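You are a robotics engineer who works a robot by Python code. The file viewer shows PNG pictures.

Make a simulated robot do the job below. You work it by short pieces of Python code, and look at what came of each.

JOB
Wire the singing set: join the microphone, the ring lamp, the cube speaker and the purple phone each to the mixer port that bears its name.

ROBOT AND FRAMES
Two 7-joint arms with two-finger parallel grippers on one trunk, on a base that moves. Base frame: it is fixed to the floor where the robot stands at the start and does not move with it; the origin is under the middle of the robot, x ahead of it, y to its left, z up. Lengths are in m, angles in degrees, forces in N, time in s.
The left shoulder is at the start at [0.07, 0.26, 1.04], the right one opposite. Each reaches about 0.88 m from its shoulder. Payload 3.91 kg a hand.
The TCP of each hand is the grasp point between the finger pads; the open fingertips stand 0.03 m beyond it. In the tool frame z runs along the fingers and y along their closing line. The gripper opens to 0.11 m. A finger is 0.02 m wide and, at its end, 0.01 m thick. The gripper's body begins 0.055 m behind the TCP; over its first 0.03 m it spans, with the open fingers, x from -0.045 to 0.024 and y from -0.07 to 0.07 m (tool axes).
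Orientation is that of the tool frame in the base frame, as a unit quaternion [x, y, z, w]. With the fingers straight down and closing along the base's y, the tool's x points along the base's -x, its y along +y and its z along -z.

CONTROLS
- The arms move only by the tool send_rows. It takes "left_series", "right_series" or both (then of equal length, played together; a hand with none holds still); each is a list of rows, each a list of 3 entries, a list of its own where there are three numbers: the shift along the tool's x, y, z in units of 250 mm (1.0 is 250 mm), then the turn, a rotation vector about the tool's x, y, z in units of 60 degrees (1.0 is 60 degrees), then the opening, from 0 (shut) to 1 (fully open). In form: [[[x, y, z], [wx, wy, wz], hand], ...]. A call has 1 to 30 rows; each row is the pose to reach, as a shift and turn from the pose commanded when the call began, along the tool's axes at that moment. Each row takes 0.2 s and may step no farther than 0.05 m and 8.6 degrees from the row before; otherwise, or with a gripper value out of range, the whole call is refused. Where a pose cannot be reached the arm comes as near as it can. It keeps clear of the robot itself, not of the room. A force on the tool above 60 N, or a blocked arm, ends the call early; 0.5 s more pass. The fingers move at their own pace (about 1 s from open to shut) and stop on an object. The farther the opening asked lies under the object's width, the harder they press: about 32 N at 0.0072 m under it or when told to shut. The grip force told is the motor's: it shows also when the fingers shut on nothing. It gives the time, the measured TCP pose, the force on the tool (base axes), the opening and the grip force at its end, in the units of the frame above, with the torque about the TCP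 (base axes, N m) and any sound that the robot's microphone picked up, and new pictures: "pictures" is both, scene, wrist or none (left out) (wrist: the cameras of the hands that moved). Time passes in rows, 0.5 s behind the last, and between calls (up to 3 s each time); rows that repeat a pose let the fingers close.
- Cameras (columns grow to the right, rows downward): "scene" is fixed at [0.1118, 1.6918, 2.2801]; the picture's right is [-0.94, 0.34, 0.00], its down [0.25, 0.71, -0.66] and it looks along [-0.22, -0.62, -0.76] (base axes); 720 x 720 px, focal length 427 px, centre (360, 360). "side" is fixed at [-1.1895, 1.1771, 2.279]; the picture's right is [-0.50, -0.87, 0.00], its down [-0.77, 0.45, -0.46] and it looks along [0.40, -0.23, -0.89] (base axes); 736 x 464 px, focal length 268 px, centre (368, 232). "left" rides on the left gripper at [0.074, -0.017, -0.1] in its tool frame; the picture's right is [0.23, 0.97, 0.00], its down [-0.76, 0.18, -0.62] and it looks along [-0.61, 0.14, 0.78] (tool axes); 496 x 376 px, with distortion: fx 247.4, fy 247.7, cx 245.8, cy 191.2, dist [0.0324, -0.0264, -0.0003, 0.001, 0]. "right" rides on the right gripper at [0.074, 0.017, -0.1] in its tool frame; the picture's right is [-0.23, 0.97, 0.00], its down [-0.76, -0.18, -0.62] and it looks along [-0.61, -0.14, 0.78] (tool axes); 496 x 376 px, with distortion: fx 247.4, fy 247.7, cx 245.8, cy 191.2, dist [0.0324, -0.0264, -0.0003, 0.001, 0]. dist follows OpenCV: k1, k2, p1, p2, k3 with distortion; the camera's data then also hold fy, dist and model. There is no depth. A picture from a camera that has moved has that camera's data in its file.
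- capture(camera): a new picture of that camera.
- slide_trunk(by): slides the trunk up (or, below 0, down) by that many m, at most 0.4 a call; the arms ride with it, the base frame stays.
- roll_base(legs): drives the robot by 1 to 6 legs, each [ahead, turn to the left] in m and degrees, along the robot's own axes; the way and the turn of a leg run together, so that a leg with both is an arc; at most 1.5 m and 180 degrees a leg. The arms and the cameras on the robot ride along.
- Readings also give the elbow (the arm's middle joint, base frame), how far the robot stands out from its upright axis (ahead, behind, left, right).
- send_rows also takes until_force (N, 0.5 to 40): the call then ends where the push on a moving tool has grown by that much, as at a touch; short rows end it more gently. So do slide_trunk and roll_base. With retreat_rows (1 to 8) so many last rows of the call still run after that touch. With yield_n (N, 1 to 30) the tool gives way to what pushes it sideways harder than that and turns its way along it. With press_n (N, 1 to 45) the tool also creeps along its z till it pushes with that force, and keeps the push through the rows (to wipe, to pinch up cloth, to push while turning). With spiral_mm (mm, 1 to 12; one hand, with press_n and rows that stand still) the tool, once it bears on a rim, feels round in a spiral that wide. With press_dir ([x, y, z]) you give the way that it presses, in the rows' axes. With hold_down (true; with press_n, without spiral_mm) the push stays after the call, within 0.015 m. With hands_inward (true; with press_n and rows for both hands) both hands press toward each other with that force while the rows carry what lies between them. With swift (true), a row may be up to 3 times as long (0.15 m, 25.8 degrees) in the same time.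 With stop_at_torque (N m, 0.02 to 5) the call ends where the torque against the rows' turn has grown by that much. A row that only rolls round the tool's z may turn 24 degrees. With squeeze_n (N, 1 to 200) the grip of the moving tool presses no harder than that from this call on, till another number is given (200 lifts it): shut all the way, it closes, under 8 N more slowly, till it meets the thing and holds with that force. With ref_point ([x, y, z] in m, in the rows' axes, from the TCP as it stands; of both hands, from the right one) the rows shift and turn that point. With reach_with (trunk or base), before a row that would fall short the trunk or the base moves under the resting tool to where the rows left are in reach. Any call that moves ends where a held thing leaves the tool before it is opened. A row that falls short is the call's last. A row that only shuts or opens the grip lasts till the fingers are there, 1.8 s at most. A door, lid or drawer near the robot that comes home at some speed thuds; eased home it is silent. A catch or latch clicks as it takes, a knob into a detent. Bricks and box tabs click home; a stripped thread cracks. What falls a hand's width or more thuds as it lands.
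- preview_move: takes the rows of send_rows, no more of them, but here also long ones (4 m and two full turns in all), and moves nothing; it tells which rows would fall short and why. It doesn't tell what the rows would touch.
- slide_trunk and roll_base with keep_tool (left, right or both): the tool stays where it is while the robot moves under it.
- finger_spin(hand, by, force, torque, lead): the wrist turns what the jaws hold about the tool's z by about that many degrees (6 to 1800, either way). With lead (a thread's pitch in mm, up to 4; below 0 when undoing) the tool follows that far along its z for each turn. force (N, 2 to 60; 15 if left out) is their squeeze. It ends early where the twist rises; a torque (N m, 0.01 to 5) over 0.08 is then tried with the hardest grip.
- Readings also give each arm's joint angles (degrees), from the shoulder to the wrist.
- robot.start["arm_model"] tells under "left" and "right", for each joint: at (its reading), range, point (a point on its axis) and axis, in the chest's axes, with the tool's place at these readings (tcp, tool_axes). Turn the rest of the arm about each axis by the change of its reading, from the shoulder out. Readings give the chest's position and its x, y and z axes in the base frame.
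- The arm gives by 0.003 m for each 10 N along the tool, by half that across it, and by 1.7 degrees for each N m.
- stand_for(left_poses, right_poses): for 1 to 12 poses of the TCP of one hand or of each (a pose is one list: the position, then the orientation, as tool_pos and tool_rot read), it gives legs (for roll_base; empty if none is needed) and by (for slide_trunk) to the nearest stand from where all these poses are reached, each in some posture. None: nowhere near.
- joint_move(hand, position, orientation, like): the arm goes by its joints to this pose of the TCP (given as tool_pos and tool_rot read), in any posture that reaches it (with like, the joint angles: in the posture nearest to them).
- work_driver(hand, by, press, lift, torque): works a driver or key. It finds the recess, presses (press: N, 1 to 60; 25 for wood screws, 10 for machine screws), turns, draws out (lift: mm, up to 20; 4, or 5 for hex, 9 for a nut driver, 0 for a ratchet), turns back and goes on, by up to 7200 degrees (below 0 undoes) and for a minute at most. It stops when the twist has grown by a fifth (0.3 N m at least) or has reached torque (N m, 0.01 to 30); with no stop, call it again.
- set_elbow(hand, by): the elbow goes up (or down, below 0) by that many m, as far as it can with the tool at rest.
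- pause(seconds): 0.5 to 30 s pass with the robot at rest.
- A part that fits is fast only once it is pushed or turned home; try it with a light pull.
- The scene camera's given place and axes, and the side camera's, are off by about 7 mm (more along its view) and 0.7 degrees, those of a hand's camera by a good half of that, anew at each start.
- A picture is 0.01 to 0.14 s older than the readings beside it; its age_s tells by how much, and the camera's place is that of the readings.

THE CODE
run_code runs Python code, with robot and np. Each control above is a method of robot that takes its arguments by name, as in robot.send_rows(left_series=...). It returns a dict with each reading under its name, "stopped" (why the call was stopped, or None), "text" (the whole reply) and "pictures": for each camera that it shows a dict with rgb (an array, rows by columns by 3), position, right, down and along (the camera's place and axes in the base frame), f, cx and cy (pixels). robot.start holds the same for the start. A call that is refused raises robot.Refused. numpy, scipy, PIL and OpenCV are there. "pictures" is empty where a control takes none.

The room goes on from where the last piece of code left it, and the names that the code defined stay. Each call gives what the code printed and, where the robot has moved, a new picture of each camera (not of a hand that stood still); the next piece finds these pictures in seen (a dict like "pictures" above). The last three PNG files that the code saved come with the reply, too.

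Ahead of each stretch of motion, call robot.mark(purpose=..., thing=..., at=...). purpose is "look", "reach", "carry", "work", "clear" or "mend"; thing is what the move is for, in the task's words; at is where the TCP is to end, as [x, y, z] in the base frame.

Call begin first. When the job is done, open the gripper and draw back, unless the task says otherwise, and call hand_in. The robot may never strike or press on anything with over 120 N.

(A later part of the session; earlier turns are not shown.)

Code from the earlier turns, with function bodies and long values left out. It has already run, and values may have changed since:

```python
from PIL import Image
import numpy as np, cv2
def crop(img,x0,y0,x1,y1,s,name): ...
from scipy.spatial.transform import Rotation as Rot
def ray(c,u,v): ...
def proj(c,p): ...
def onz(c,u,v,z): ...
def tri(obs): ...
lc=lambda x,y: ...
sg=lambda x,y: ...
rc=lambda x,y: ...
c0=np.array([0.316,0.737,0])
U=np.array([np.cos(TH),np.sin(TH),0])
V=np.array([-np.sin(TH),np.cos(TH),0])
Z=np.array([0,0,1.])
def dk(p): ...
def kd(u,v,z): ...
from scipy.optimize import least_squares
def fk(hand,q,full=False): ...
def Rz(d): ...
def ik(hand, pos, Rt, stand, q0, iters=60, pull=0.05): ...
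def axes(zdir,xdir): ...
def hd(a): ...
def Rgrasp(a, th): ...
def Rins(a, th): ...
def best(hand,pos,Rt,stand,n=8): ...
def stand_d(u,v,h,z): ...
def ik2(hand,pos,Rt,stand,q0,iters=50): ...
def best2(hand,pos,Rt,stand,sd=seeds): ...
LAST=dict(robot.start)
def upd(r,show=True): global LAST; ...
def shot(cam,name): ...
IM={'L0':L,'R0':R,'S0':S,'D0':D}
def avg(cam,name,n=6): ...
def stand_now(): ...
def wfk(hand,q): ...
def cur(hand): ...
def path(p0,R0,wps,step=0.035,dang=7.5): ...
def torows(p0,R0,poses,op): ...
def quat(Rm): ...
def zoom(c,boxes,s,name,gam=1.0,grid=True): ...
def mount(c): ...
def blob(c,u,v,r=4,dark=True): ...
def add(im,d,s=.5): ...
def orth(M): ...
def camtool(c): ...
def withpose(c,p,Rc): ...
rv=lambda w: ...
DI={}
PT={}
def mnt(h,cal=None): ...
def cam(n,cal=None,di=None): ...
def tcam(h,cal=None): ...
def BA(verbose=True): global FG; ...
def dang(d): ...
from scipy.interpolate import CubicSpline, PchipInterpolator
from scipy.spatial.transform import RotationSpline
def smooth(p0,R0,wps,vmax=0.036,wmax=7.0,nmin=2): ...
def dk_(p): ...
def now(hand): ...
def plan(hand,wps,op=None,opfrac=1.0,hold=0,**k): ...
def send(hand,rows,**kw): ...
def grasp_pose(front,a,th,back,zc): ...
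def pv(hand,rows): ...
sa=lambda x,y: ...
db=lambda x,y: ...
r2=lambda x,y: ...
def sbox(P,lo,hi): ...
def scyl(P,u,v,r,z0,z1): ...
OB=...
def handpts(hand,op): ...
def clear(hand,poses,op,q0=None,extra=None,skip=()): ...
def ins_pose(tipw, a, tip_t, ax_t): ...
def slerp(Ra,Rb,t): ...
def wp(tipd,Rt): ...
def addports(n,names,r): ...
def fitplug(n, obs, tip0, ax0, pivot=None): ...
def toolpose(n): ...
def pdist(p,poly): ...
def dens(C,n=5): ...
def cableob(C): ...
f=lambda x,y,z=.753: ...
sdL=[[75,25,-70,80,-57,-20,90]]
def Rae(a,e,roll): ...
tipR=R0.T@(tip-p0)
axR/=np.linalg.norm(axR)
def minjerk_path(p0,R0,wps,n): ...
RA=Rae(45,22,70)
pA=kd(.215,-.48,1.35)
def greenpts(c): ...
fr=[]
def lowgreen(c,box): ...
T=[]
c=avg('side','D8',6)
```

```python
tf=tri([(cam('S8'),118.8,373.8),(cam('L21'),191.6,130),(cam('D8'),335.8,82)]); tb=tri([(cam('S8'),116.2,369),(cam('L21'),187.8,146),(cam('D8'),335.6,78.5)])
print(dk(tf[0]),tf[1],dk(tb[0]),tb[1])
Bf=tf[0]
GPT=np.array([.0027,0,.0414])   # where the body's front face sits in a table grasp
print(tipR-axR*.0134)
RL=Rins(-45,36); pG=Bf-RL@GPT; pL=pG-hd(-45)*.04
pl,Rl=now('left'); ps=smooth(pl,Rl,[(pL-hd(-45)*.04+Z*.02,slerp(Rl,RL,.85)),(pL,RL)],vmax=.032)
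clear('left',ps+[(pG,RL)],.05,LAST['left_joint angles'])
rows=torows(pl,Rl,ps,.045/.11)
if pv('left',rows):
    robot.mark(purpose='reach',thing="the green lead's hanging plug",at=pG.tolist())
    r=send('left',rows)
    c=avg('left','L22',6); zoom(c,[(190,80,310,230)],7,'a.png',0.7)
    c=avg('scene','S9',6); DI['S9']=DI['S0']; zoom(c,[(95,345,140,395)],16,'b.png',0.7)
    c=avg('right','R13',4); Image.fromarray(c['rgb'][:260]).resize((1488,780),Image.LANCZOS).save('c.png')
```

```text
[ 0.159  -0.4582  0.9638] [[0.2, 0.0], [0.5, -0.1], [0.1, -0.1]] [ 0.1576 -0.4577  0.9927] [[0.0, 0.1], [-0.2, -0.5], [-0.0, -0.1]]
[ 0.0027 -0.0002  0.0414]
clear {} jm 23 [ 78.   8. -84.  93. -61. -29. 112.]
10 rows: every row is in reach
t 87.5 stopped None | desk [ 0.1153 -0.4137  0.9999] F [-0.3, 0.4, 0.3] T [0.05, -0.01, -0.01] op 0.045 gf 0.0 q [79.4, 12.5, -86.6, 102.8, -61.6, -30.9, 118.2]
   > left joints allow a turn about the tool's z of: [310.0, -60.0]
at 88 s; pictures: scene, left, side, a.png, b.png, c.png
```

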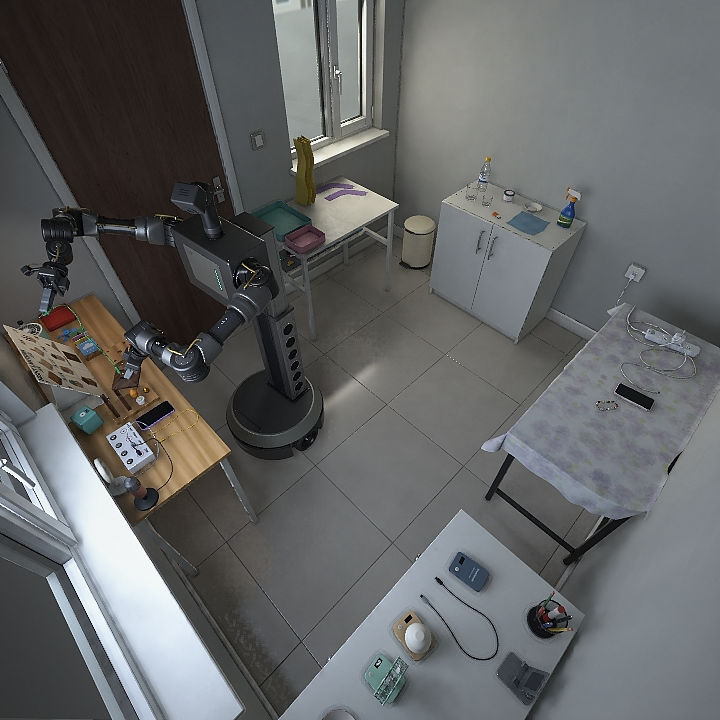

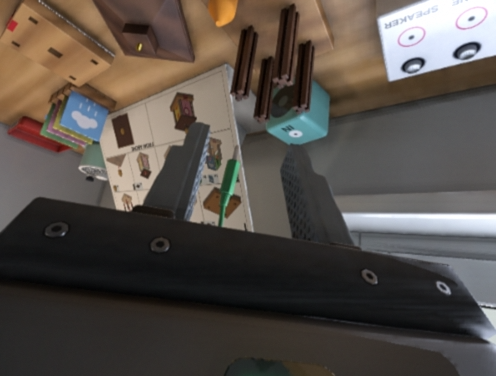

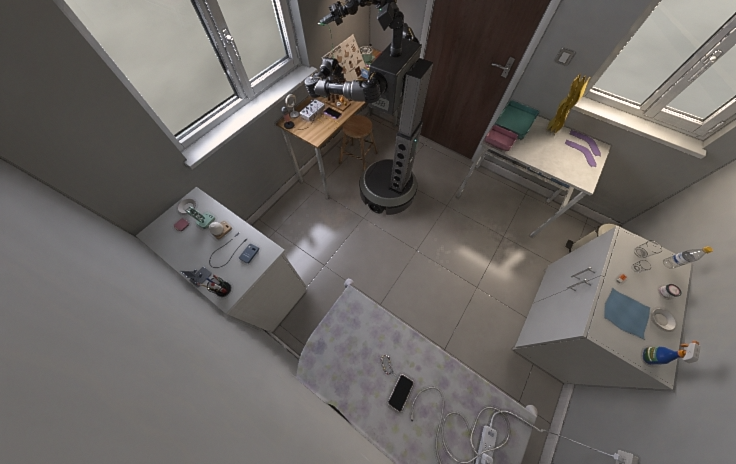

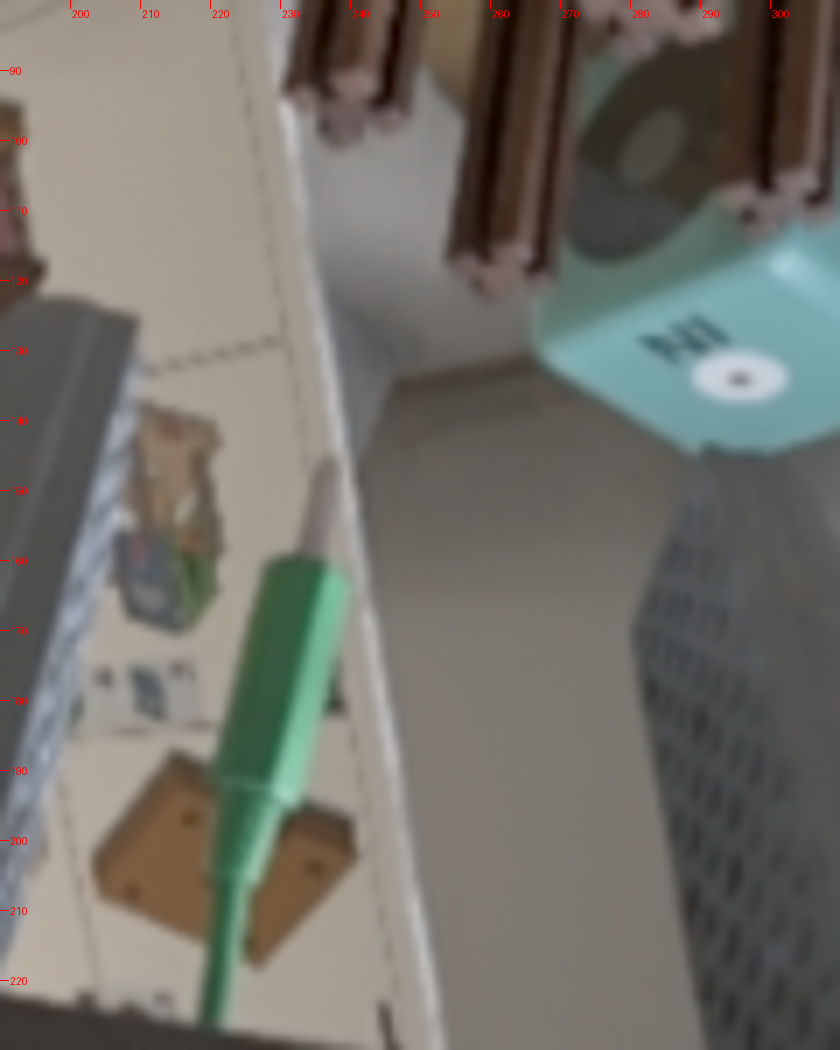

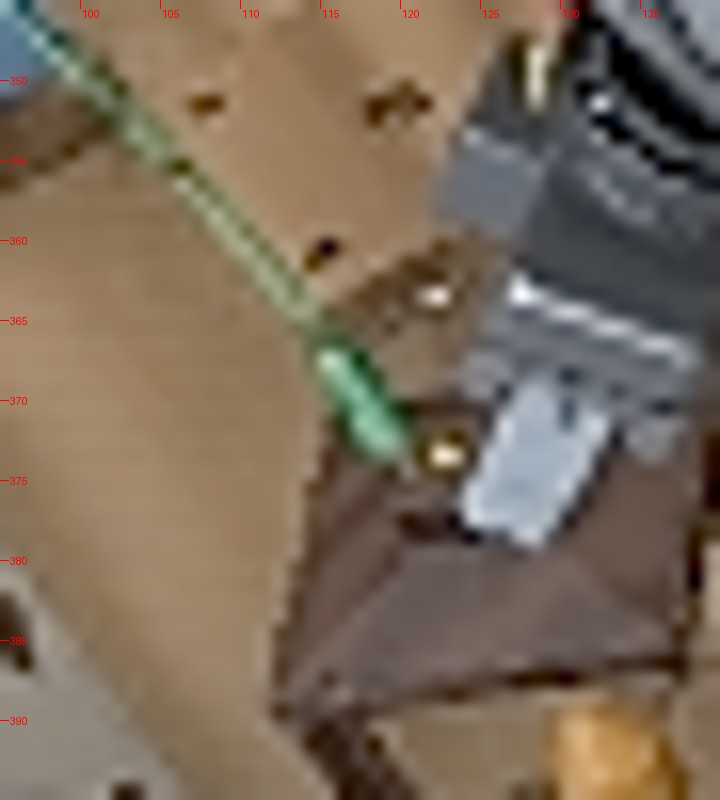

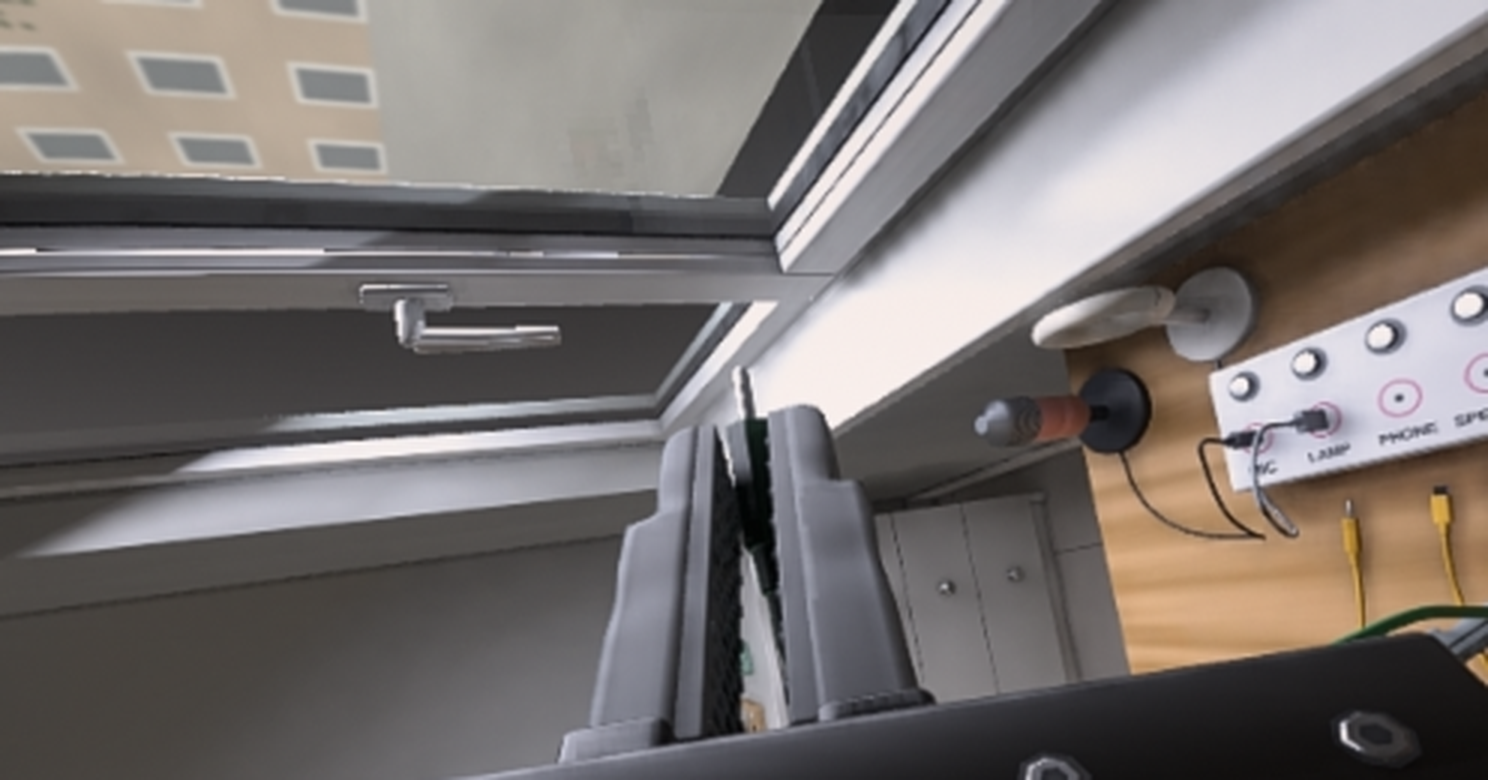

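```python
addports('L22',['K','P4','P3'],[2.8,3,3]); BA(False); print('K',dk(PT['K']))
def fitworld(obs,tip0,ax0,sa=.2):
    cs={o[0]:cam(o[0]) for o in obs}; e1=np.cross(ax0,U if abs(ax0@U)<.7 else V); e1/=np.linalg.norm(e1); e2=np.cross(ax0,e1)
    def un(x): a=ax0+e1*x[3]+e2*x[4]; return tip0+x[:3],a/np.linalg.norm(a)
    def res(x):
        t,a=un(x); r=[]
        for im,d,u,v,s in obs: r+=list((proj(cs[im],t-a*d)-[u,v])/s)
        return np.array(r+[x[3]/sa,x[4]/sa])
    s=least_squares(res,np.zeros(5),x_scale=[.001]*3+[.01]*2); t,a=un(s.x); sd=np.sqrt(np.diag(np.linalg.inv(s.jac.T@s.jac)))
    print('tip',dk(t),'axis',dk(c0+a),'sd',(sd[:3]*1e3).round(1),np.degrees(sd[3:]).round(1),'res',s.fun.round(1)); return t,a
Bt,Ba=fitworld([('L22',0,236.7,145.5,.6),('L22',.0134,233.6,161,.6),('L22',.0397,226.2,193,.6),('S9',.0134,119.1,373.6,.7),('S9',.0397,116.4,368.8,.9),('L21',.0134,191.6,130,1),('L21',.0397,187.8,146,1),('D8',.0134,335.8,82,.8)],Bf-Z*.0134,-Z,sa=.05)
GPT2=np.array([.0068,0,.0366]); a36=np.array([np.sin(np.radians(36)),0,np.cos(np.radians(36))])
_,RG=ins_pose(Bt,-45,GPT2,a36)
w=np.cross(-Z,Ba); RG=rv(w*.7)@RG
pG=Bt-Ba*.0134-RG@GPT2
pl,Rl=toolpose('L22'); ps=smooth(pl,Rl,[(pG,RG)],vmax=.012); print(dk(pl),dk(pG))
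r=send('left',torows(pl,Rl,ps,np.linspace(.045,.026,len(ps)+1)[1:]/.11))
c=avg('left','L23',6); zoom(c,[(210,90,290,210)],8,'a.png',0.7)
c=avg('scene','S10',6); DI['S10']=DI['S0']; zoom(c,[(95,345,140,395)],16,'b.png',0.7)
print([proj(tcam('left'),GPT2+a36*d).round(1) for d in(.0134,0,-.0263)])
```

```text
L22 K [295.1 133.4] (np.float64(295.69), np.float64(134.24))
L22 P4 [410.6  36.2] (np.float64(411.43), np.float64(37.57))
L22 P3 [470.6  17.3] (np.float64(471.48), np.float64(18.85))
K [ 0.35   -0.5038  0.8304]
tip [ 0.1589 -0.4606  0.952 ] axis [ 0.0252  0.0366 -0.999 ] sd [1.3 0.5 0.6] [1.4 1.5] res [ 0.2 -0.2 -0.2 -0.2  0.5 -0.1 -0.7 -0.7 -0.7 -0.1 -0.5  1.3 -0.7 -0.2
  0.4 -0.6 -0.7 -0.5]
[ 0.1152 -0.4132  0.9996] [ 0.1467 -0.4506  0.9991]
t 89.1 stopped None | desk [ 0.1455 -0.4516  0.9981] F [0.4, -0.3, 0.6] T [-0.01, 0.01, 0.0] op 0.0256 gf 0.0 q [80.1, 5.6, -86.9, 91.3, -60.5, -29.1, 113.5]
   > left joints allow a turn about the tool's z of: [320.0, -70.0]
[array([253.1, 113.6]), array([250.1, 133.3]), array([243.7, 174.9])]
at 89 s; pictures: scene, left, side, a.png, b.png
```

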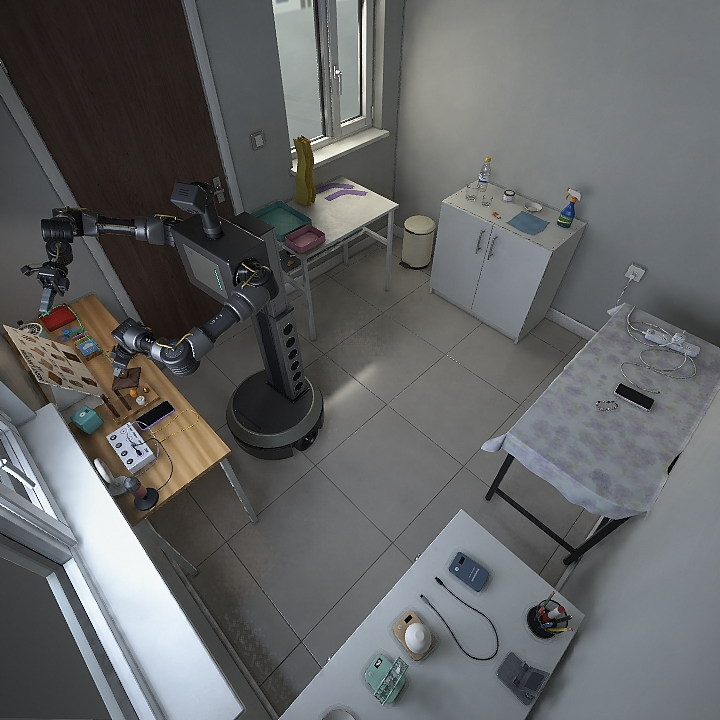

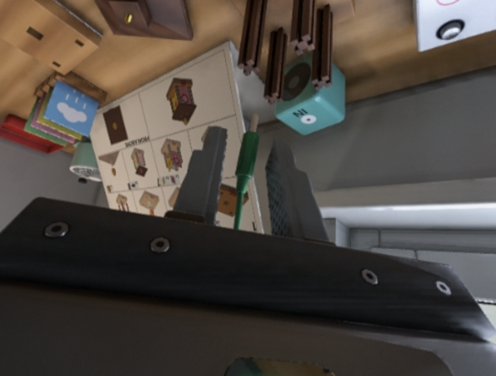

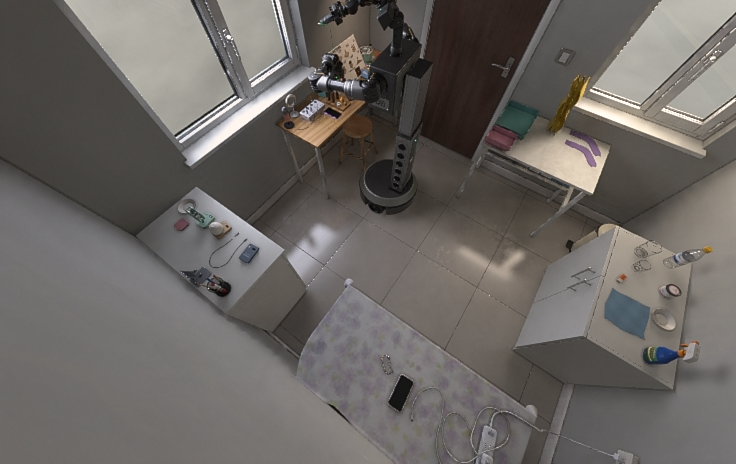

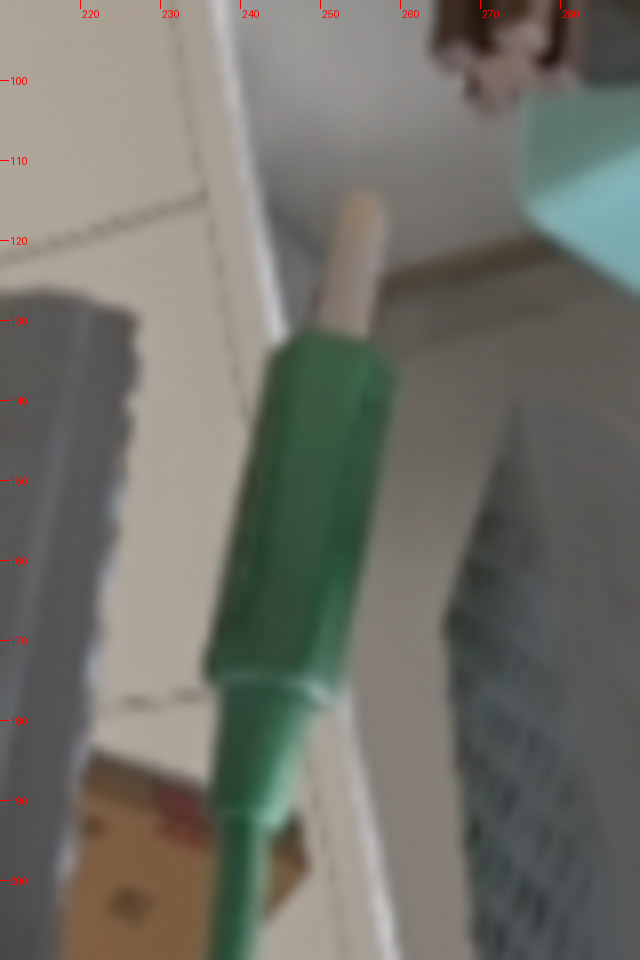

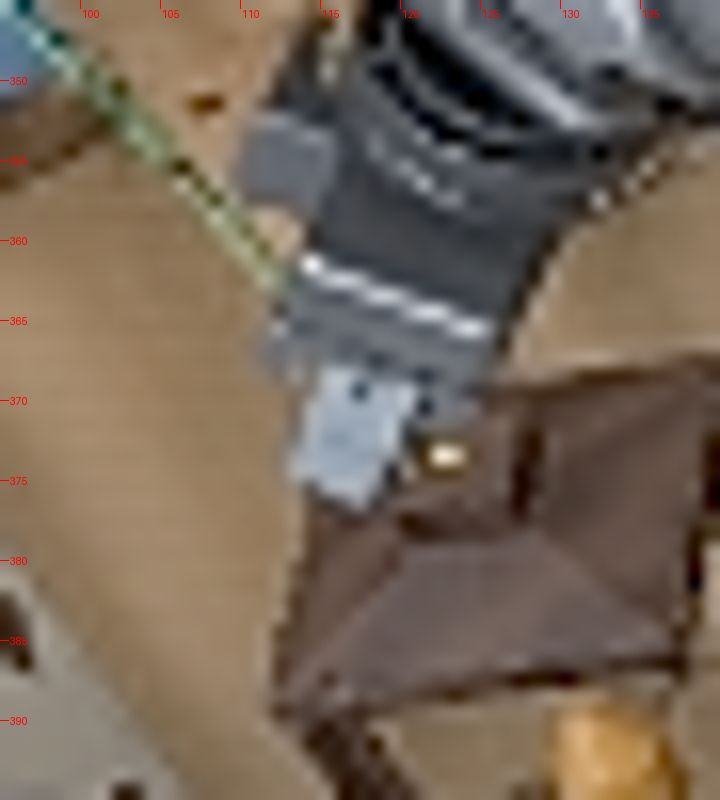

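```python
r=send('left',[[[0,0,0],[0,0,0],o] for o in(.15,.07,0,0)])
c=avg('left','L24',6); zoom(c,[(210,90,290,210)],8,'a.png',0.6)
c=avg('right','R14',6); zoom(c,[(215,100,285,200)],9,'b.png',0.6)
```

```text
t 90.9 stopped None | desk [ 0.1448 -0.4517  0.9984] F [0.1, 0.3, 0.4] T [0.01, -0.01, -0.01] op 0.0087 gf 31.3 q [80.1, 5.4, -86.8, 91.2, -60.6, -29.1, 113.6]
   > left joints allow a turn about the tool's z of: [320.0, -70.0]
at 91 s; pictures: scene, left, side, a.png, b.png
```

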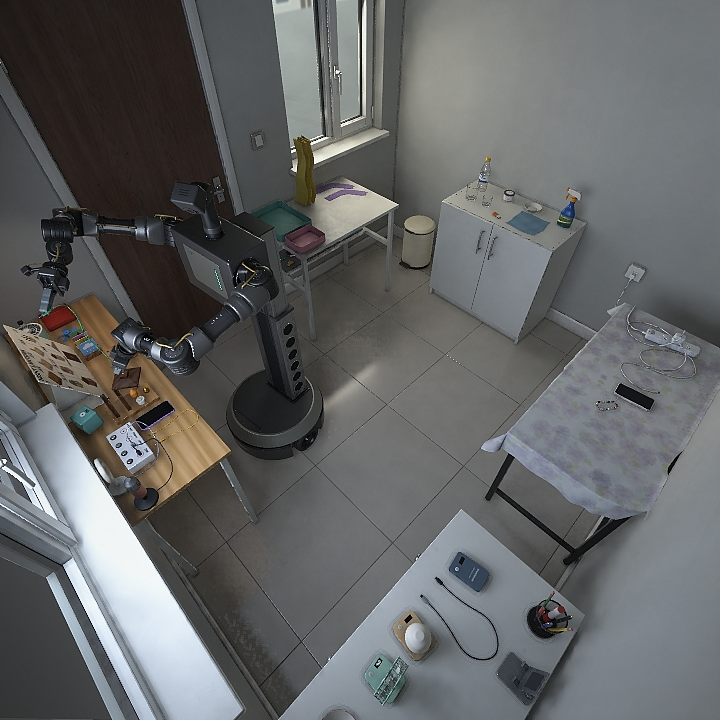

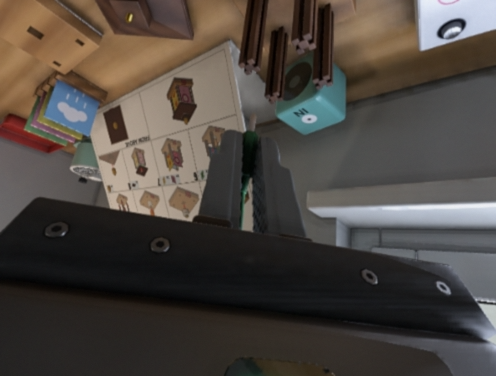

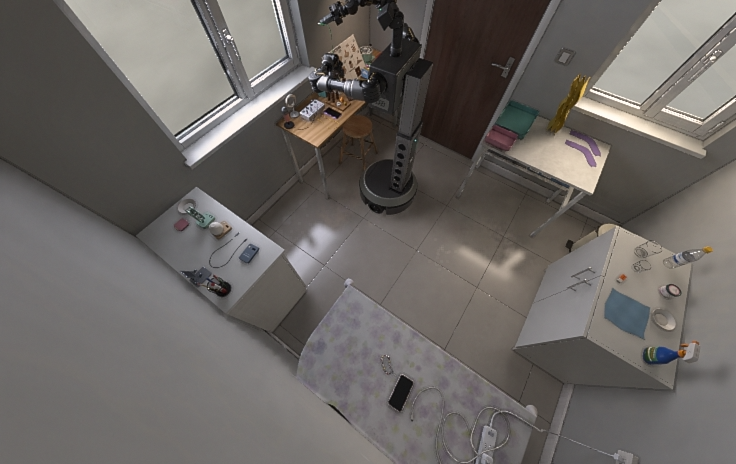

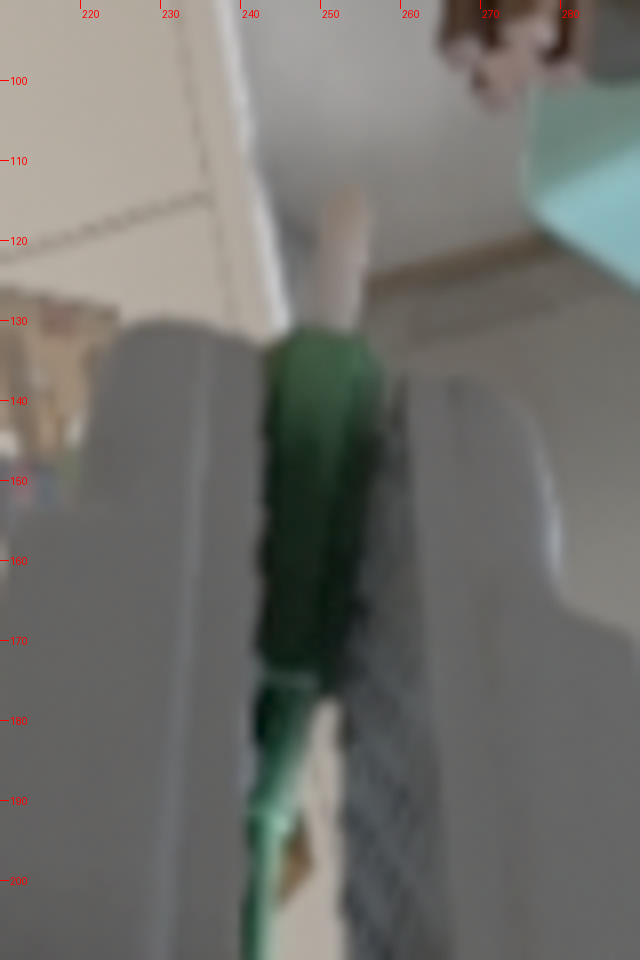

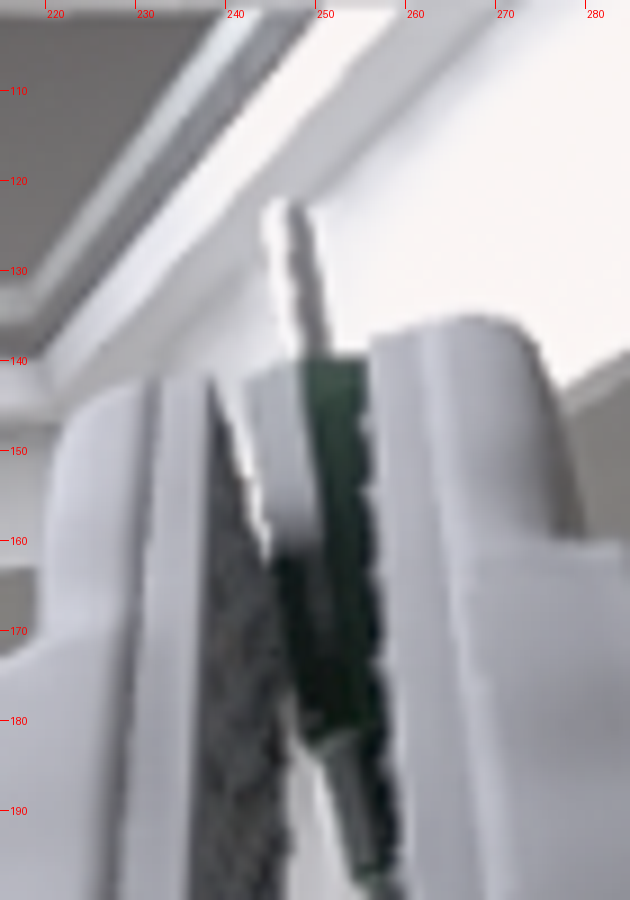

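```python
addports('L23',['K'],[3]); addports('L24',['K'],[3]); BA(False); print('K',dk(PT['K']))
Bt,Ba=fitworld([('L23',0,255.7,113.6,.5),('L23',.0134,252,133.3,.6),('L23',.0397,244.3,175.8,.6),('L22',0,236.7,145.5,.6),('L22',.0134,233.6,161,.6),('L22',.0397,226.2,193,.6),('S9',.0134,119.1,373.6,.7),('S9',.0397,116.4,368.8,.9),('L21',.0134,191.6,130,1),('L21',.0397,187.8,146,1),('D8',.0134,335.8,82,.8)],Bt,Ba,sa=.05)
p,Rt=toolpose('L23'); tipL=Rt.T@(Bt-p); axL=Rt.T@Ba; print(tipL,axL,np.degrees(np.arctan2(axL[0],axL[2])))
axL[1]=0; axL/=np.linalg.norm(axL); tipL[1]=0; print([proj(tcam('left'),tipL-axL*d).round(1) for d in(0,.0134,.0397)])
def plane(c,a,b):
    o,d1=ray(c,*a); _,d2=ray(c,*b); n=np.cross(d1,d2); return o,n/np.linalg.norm(n)
pls=[plane(cam('L18'),(227.5,182),(243,229)),plane(cam('L22'),(229.5,82),(253,228)),plane(cam('L20'),(227.5,88),(259,184))]
for z in(.8,.85,.9,.95,1.0):
    A=np.array([n[:2] for o,n in pls]); b=np.array([n@o-n[2]*z for o,n in pls]); x=np.linalg.lstsq(A,b,rcond=None)[0]; print('poster edge',dk([x[0],x[1],z]),(A@x-b).round(4))
for a,b in(((262,118),(168,205.5)),((301,108.5),(195,202)),((283,80),(188,181.5))):
    t=tri([(cam('L22'),*a),(cam('R2'),*b)]); print('post top',dk(t[0]),t[1])
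```

```text
L23 K [308.4 119.7] (np.float64(308.63), np.float64(119.78))
L24 K [309.  120.3] (np.float64(309.35), np.float64(119.36))
K [ 0.3498 -0.5036  0.8303]
tip [ 0.1572 -0.4589  0.952 ] axis [ 0.0167  0.0549 -0.9983] sd [0.9 0.3 0.5] [1.  1.1] res [-0.2  1.   0.   1.5  0.3  0.9  0.7 -2.1 -0.  -1.7  0.1 -0.9  0.1 -0.7
 -0.2 -0.2 -1.2  0.6 -1.3 -0.7  0.4 -0.4 -0.4  0.2]
[0.0155 0.0013 0.0454] [0.6027 0.022  0.7976] 37.0771344301648
[array([253.5, 113.6]), array([250.4, 133.8]), array([243.7, 176.2])]
poster edge [ 0.264  -0.5748  0.8   ] [-0.0004 -0.0002  0.0006]
poster edge [ 0.2947 -0.5757  0.85  ] [-0.0006 -0.0002  0.0007]
poster edge [ 0.3253 -0.5766  0.9   ] [-0.0007 -0.0002  0.0009]
poster edge [ 0.356  -0.5775  0.95  ] [-0.0008 -0.0003  0.0011]
poster edge [ 0.3867 -0.5785  1.    ] [-0.001  -0.0003  0.0013]
post top [ 0.2567 -0.5092  0.8556] [[-0.4, -0.1], [0.2, 0.1]]
post top [ 0.2502 -0.4522  0.8611] [[-0.4, -0.0], [0.3, 0.1]]
post top [ 0.2041 -0.4534  0.8573] [[-0.7, -0.1], [0.4, 0.2]]
at 91 s; pictures: none, as the robot has not moved
```

```python
def posterd(P):
    n=np.array([-0.853,0,0.522]); d1=(P-np.array([.325,0,.9]))@n   # in front of the board's face
    d=np.c_[d1,P[:,1]+.576,P[:,2]-1.02]; return np.linalg.norm(np.maximum(d,0),axis=1)+np.minimum(d.max(1),0)
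OB['poster']=posterd; OB['posts']=lambda P:sbox(P,[.195,-.525,.75],[.268,-.443,.861])
LAMPC=np.array([[.268,-.25,.82],[.268,-.25,.87],[.25,-.25,.895],[.22,-.245,.89],[.198,-.235,.85],[.2,-.205,.80],[.215,-.17,.77],[.26,-.155,.755]])
OB['lampcable']=cableob(LAMPC); OB['micplug']=lambda P:scyl(P,.2684,-.2015,.007,.79,.87)
pr,Rr=now('right'); pl,Rl=now('left')
pK,RK=ins_pose(PT['K']+Z*.11,-15,tipR,axR)
pW,RW=ins_pose(kd(.225,-.325,.925),-45,tipL,axL)
n=24
psR=minjerk_path(pr,Rr,[(kd(.255,-.575,1.17),slerp(Rr,RK,.5)),(pK,RK)],n)
psL=minjerk_path(pl,Rl,[(pW,RW)],16); psL+= [psL[-1]]*(n-16)
clear('right',psR+[(pK-Z*z,RK) for z in(.04,.08,.11,.1234)],.009,LAST['right_joint angles'])
clear('left',psL,.009,LAST['left_joint angles'])
def armpts(hand,p,Rt,q):
    H=handpts(hand,.009); W=p+H[:,:3]@Rt.T; pts=wfk(hand,q)[2]
    A=np.array([pts[5]+(pts[4]-pts[5])*t for t in(.5,1)]+[pts[4]+(pts[3]-pts[4])*t for t in(.25,.5,.75,1)]); return np.vstack([W,A]),np.r_[H[:,3],[.055]*6]
def both(psL,psR):
    ql=LAST['left_joint angles'];qr=LAST['right_joint angles'];o=[]
    for (a,A),(b,B) in zip(psL,psR):
        ql=ik2('left',a,A,stand_now(),ql,14)[0];qr=ik2('right',b,B,stand_now(),qr,14)[0]
        W1,r1=armpts('left',a,A,ql);W2,r2=armpts('right',b,B,qr)
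        o.append((round(float((np.linalg.norm(W1[:,None]-W2[None],axis=2)-r1[:,None]-r2[None]).min()),3),round(float(np.linalg.norm(a+A@(tipL-axL*.05)-b-B@(tipR-axR*.05))),3)))
    print('gap, lead span',o)
both(psL+[psL[-1]],psR+[(pK-Z*.1234,RK)])
rR=torows(pr,Rr,psR,0); rL=torows(pl,Rl,psL,0)
print(max(np.degrees(Rot.from_matrix(psR[i+1][1]@psR[i][1].T).magnitude()) for i in range(n-1)),max(np.linalg.norm(psR[i+1][0]-psR[i][0]) for i in range(n-1)))
for a in(0,-5,-12):
    p4,R4=ins_pose(PT['P4']-Z*.0134,a,tipL,axL); o=best2('left',p4,R4,stand_now(),sdL); print(a,round(o[0][0]),o[0][1].round()); clear('left',[(p4,R4)],.009,o[0][1])
```

```text
clear {'spk': (0.0038, 27, [0.01, 0.014, 0.03]), 'posts': (0.0127, 27, [0.082, 0.019, -0.11]), 'sill': (0.0378, 24, [-0.01, 0.014, 0.03]), 'poster': (0.0306, 27, [-0.045, -0.07, -0.055])} jm 4 [ 51.   5. -48.  53. -21. -69.  80.]
clear {} jm 21 [ 71.  21. -75.  83. -56. -21.  86.]
gap, lead span [(0.162, 0.342), (0.163, 0.341), (0.165, 0.339), (0.168, 0.335), (0.174, 0.33), (0.179, 0.324), (0.181, 0.318), (0.179, 0.313), (0.179, 0.31), (0.179, 0.308), (0.178, 0.306), (0.174, 0.301), (0.166, 0.291), (0.157, 0.279), (0.138, 0.264), (0.116, 0.25), (0.102, 0.239), (0.087, 0.231), (0.073, 0.225), (0.064, 0.222), (0.06, 0.22), (0.058, 0.219), (0.057, 0.218), (0.057, 0.218), (0.064, 0.243)]
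12.725284517025553 0.03186177950630062
0 25 [ 48.   2. -61.  59. -23. -58.  76.]
clear {'mixer': (0.0019, 0, [0.01, -0.004, 0.03]), 'knobs': (0.0187, 0, [-0.01, -0.004, 0.03]), 'posts': (0.0281, 0, [0.024, -0.07, -0.055]), 'lampcable': (0.0237, 0, [-0.045, 0.07, -0.055])} jm 24 [ 47.   1. -59.  59. -21. -59.  73.]
-5 26 [ 48.   3. -60.  60. -26. -55.  74.]
clear {'mixer': (0.0019, 0, [0.01, -0.004, 0.03]), 'knobs': (0.0175, 0, [-0.01, 0.014, 0.03]), 'posts': (0.0342, 0, [0.024, -0.07, -0.055]), 'lampcable': (0.0246, 0, [-0.045, 0.07, -0.055])} jm 26 [ 47.   3. -59.  60. -24. -55.  71.]
-12 27 [ 48.   4. -60.  60. -29. -50.  70.]
clear {'mixer': (0.0019, 0, [0.01, -0.004, 0.03]), 'knobs': (0.0159, 0, [-0.01, 0.014, 0.03]), 'lampcable': (0.0182, 0, [-0.01, 0.07, -0.085])} jm 27 [ 48.   4. -58.  60. -28. -50.  68.]
at 91 s; pictures: none, as the robot has not moved
```

```python
def flow(p0,R0,wps,n,ramp=3,wdeg=.005):
    Ps=[p0]+[w[0] for w in wps]; Rs=[R0]+[w[1] for w in wps]
    d=[max(np.linalg.norm(Ps[i+1]-Ps[i]),wdeg*np.degrees(Rot.from_matrix(Rs[i+1]@Rs[i].T).magnitude())) for i in range(len(wps))]
    s=np.r_[0,np.cumsum(d)]; fp=PchipInterpolator(s,np.array([dk_(p) for p in Ps])); fr=RotationSpline(s,Rot.from_matrix(np.array(Rs)))
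    i=np.arange(n); w=np.minimum(1,np.minimum(i+1,n-i)/(ramp+1)); t=np.cumsum(w)/w.sum()*s[-1]; t[-1]=s[-1]
    return [(kd(*fp(a)),fr(a).as_matrix()) for a in t]
n=26
psR=flow(pr,Rr,[(kd(.255,-.565,1.15),slerp(Rr,RK,.5)),(pK,RK)],n)
psL=flow(pl,Rl,[(pW,RW)],14); psL+=[psL[-1]]*(n-14)
clear('right',psR,.009,LAST['right_joint angles']); both(psL,psR)
rR=torows(pr,Rr,psR,0); rL=torows(pl,Rl,psL,0)
t=robot.preview_move(left_series=rL,right_series=rR)['text']; print(t)
if 'every row' in t:
    robot.mark(purpose='carry',thing="the green lead to the cube speaker and the SPEAKER port",at=pK.tolist())
    r=upd(robot.send_rows(left_series=rL,right_series=rR))
    c=avg('scene','S11',4); DI['S11']=DI['S0']; zoom(c,[(20,330,200,490)],6,'a.png',0.7)
    avg('left','L25',6); avg('right','R15',6)
    Image.fromarray(np.vstack([IM['L25']['rgb'][:250],IM['R15']['rgb'][:250]])).resize((1240,1250),Image.LANCZOS).save('b.png')
    c=avg('side','D11',4); DI['D11']=DI['D0']; zoom(c,[(270,30,380,140)],8,'c.png',0.7)
```

```text
clear {'sill': (0.0391, 25, [-0.01, 0.014, 0.03])} jm 4 [ 62.   5. -39.  58. -64. -79. 112.]
gap, lead span [(0.163, 0.338), (0.165, 0.331), (0.168, 0.322), (0.17, 0.311), (0.165, 0.302), (0.161, 0.296), (0.16, 0.291), (0.16, 0.289), (0.161, 0.288), (0.164, 0.288), (0.166, 0.29), (0.166, 0.29), (0.163, 0.288), (0.158, 0.283), (0.151, 0.277), (0.146, 0.27), (0.141, 0.264), (0.133, 0.257), (0.123, 0.251), (0.11, 0.245), (0.101, 0.239), (0.096, 0.233), (0.078, 0.227), (0.066, 0.223), (0.06, 0.22), (0.057, 0.218)]
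every row is in reach
t 96.5 stopped None
  left desk [ 0.2154 -0.3138  0.9702] F [-0.2, 0.5, -0.2] op 0.0087 gf 31.7 q [77.9, 21.7, -87.0, 84.7, -49.4, -16.0, 92.5]
  right desk [ 0.3297 -0.497   0.9888] F [0.6, 0.6, 0.3] op 0.0084 gf 31.8 q [82.4, 7.3, -85.0, 54.2, -72.5, -41.4, 149.7]
at 97 s; pictures: scene, right, left, side, a.png, b.png, c.png
```

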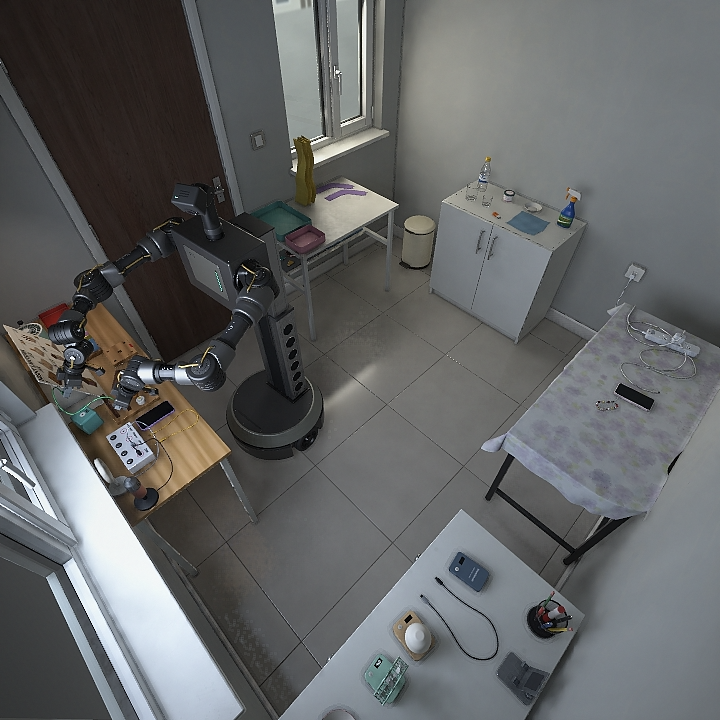

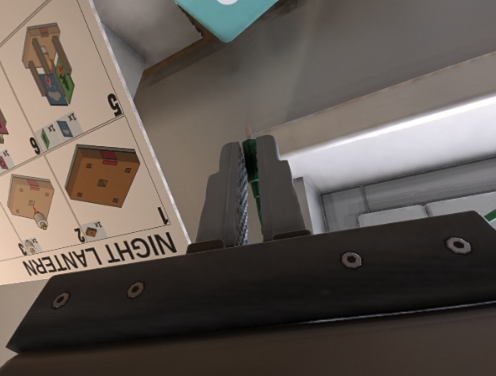

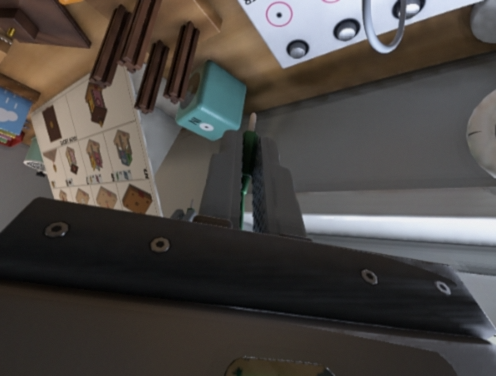

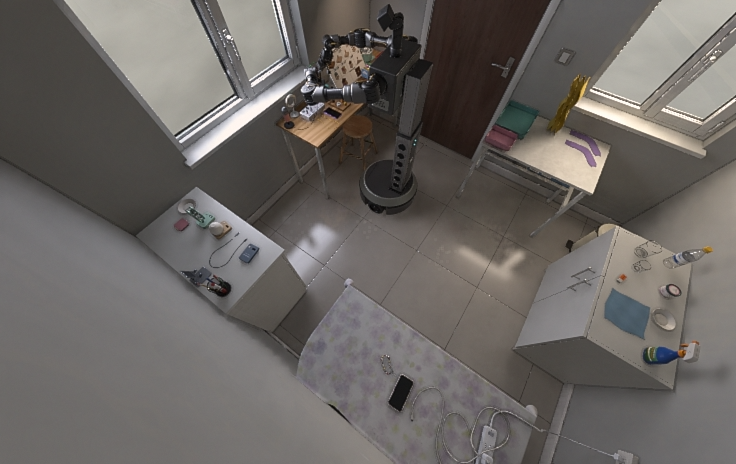

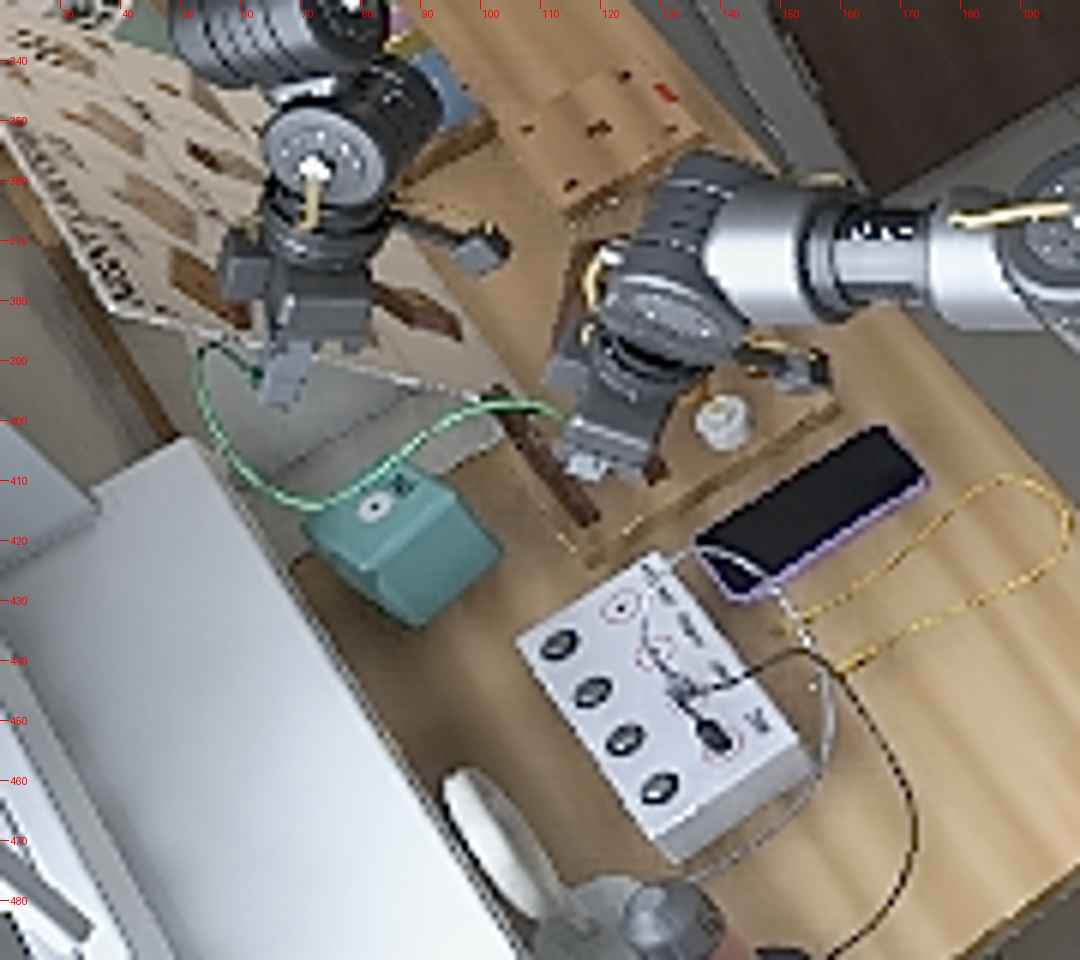

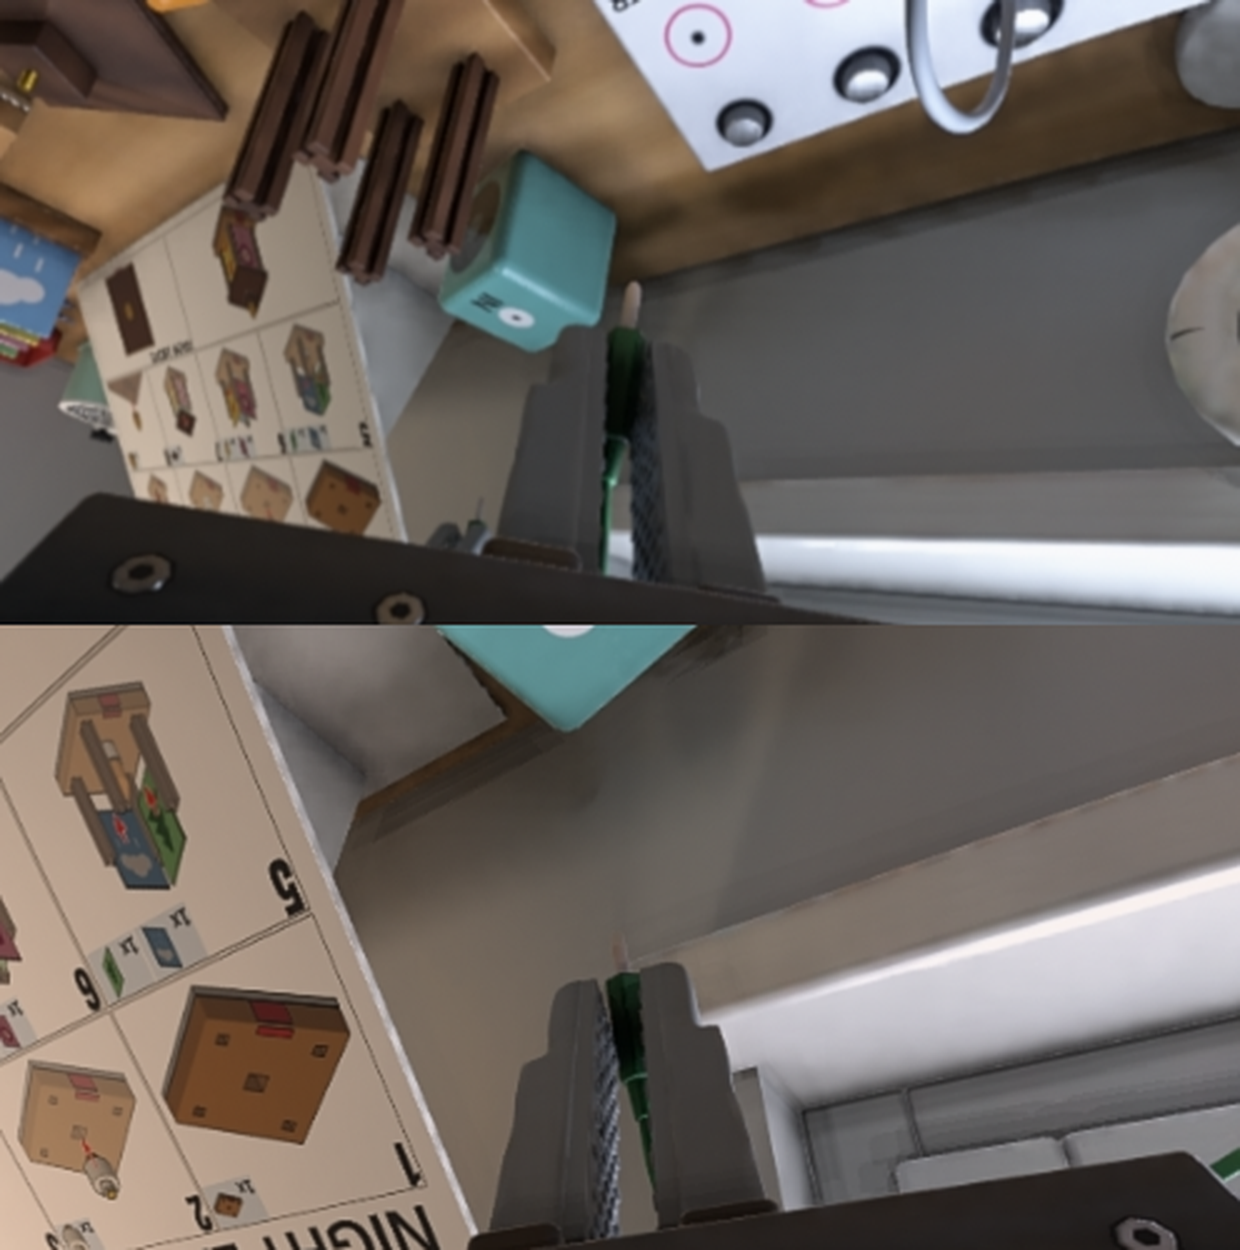

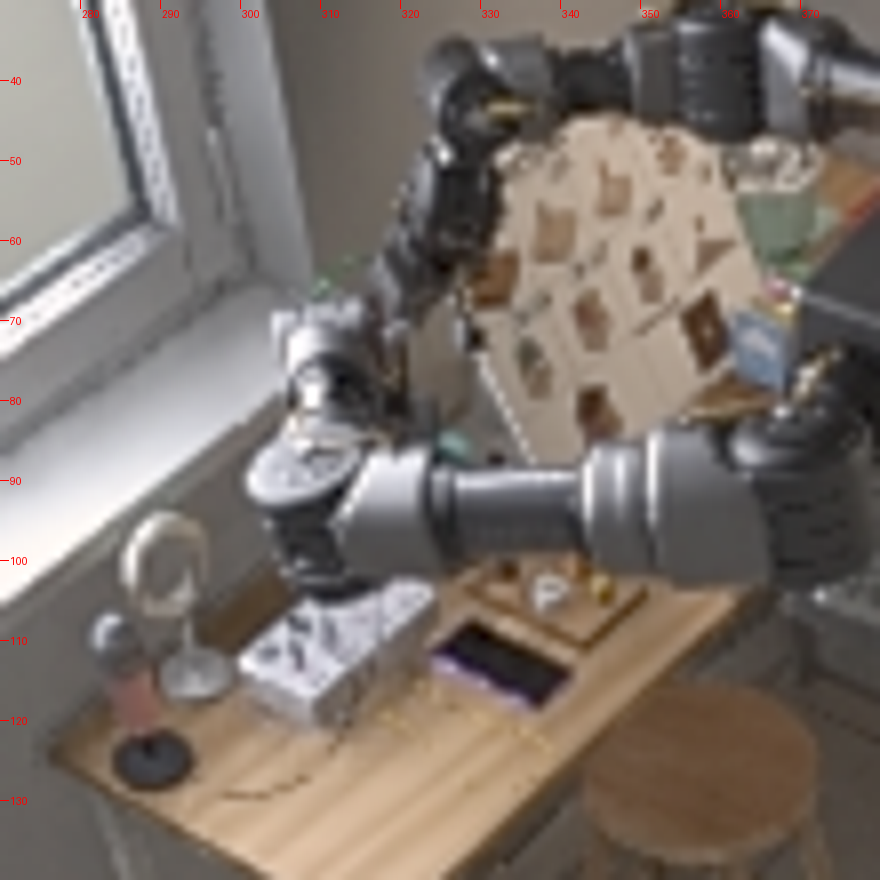

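```python
avg('left','L25',14); avg('right','R15',12)
zoom(IM['R15'],[(225,112,275,205)],11,'a.png',0.6)
zoom(IM['L25'],[(165,190,210,228)],18,'b.png',0.6)
zoom(IM['L25'],[(228,100,272,200)],10,'c.png',0.6)
p,Rt=toolpose('R15'); print([proj(cam('L25'),p+Rt@(tipR-axR*d)).round(1) for d in(0,.0134)],[proj(tcam('right'),tipR-axR*d).round(1) for d in(0,.0134,.0397)])
addports('L25',['K','P4'],[2.8,4]); BA(False); print(dk(PT['K']))
```

```text
[array([192.6, 199. ]), array([190.7, 208.4])] [array([246.6, 121.8]), array([249.1, 141. ]), array([254.5, 181.5])]
L25 K [206.5 127.6] (np.float64(206.54), np.float64(127.17))
L25 P4 [279.1  15.7] (np.float64(279.21), np.float64(15.17))
[ 0.3498 -0.5036  0.8301]
at 97 s; pictures: a.png, b.png, c.png
```

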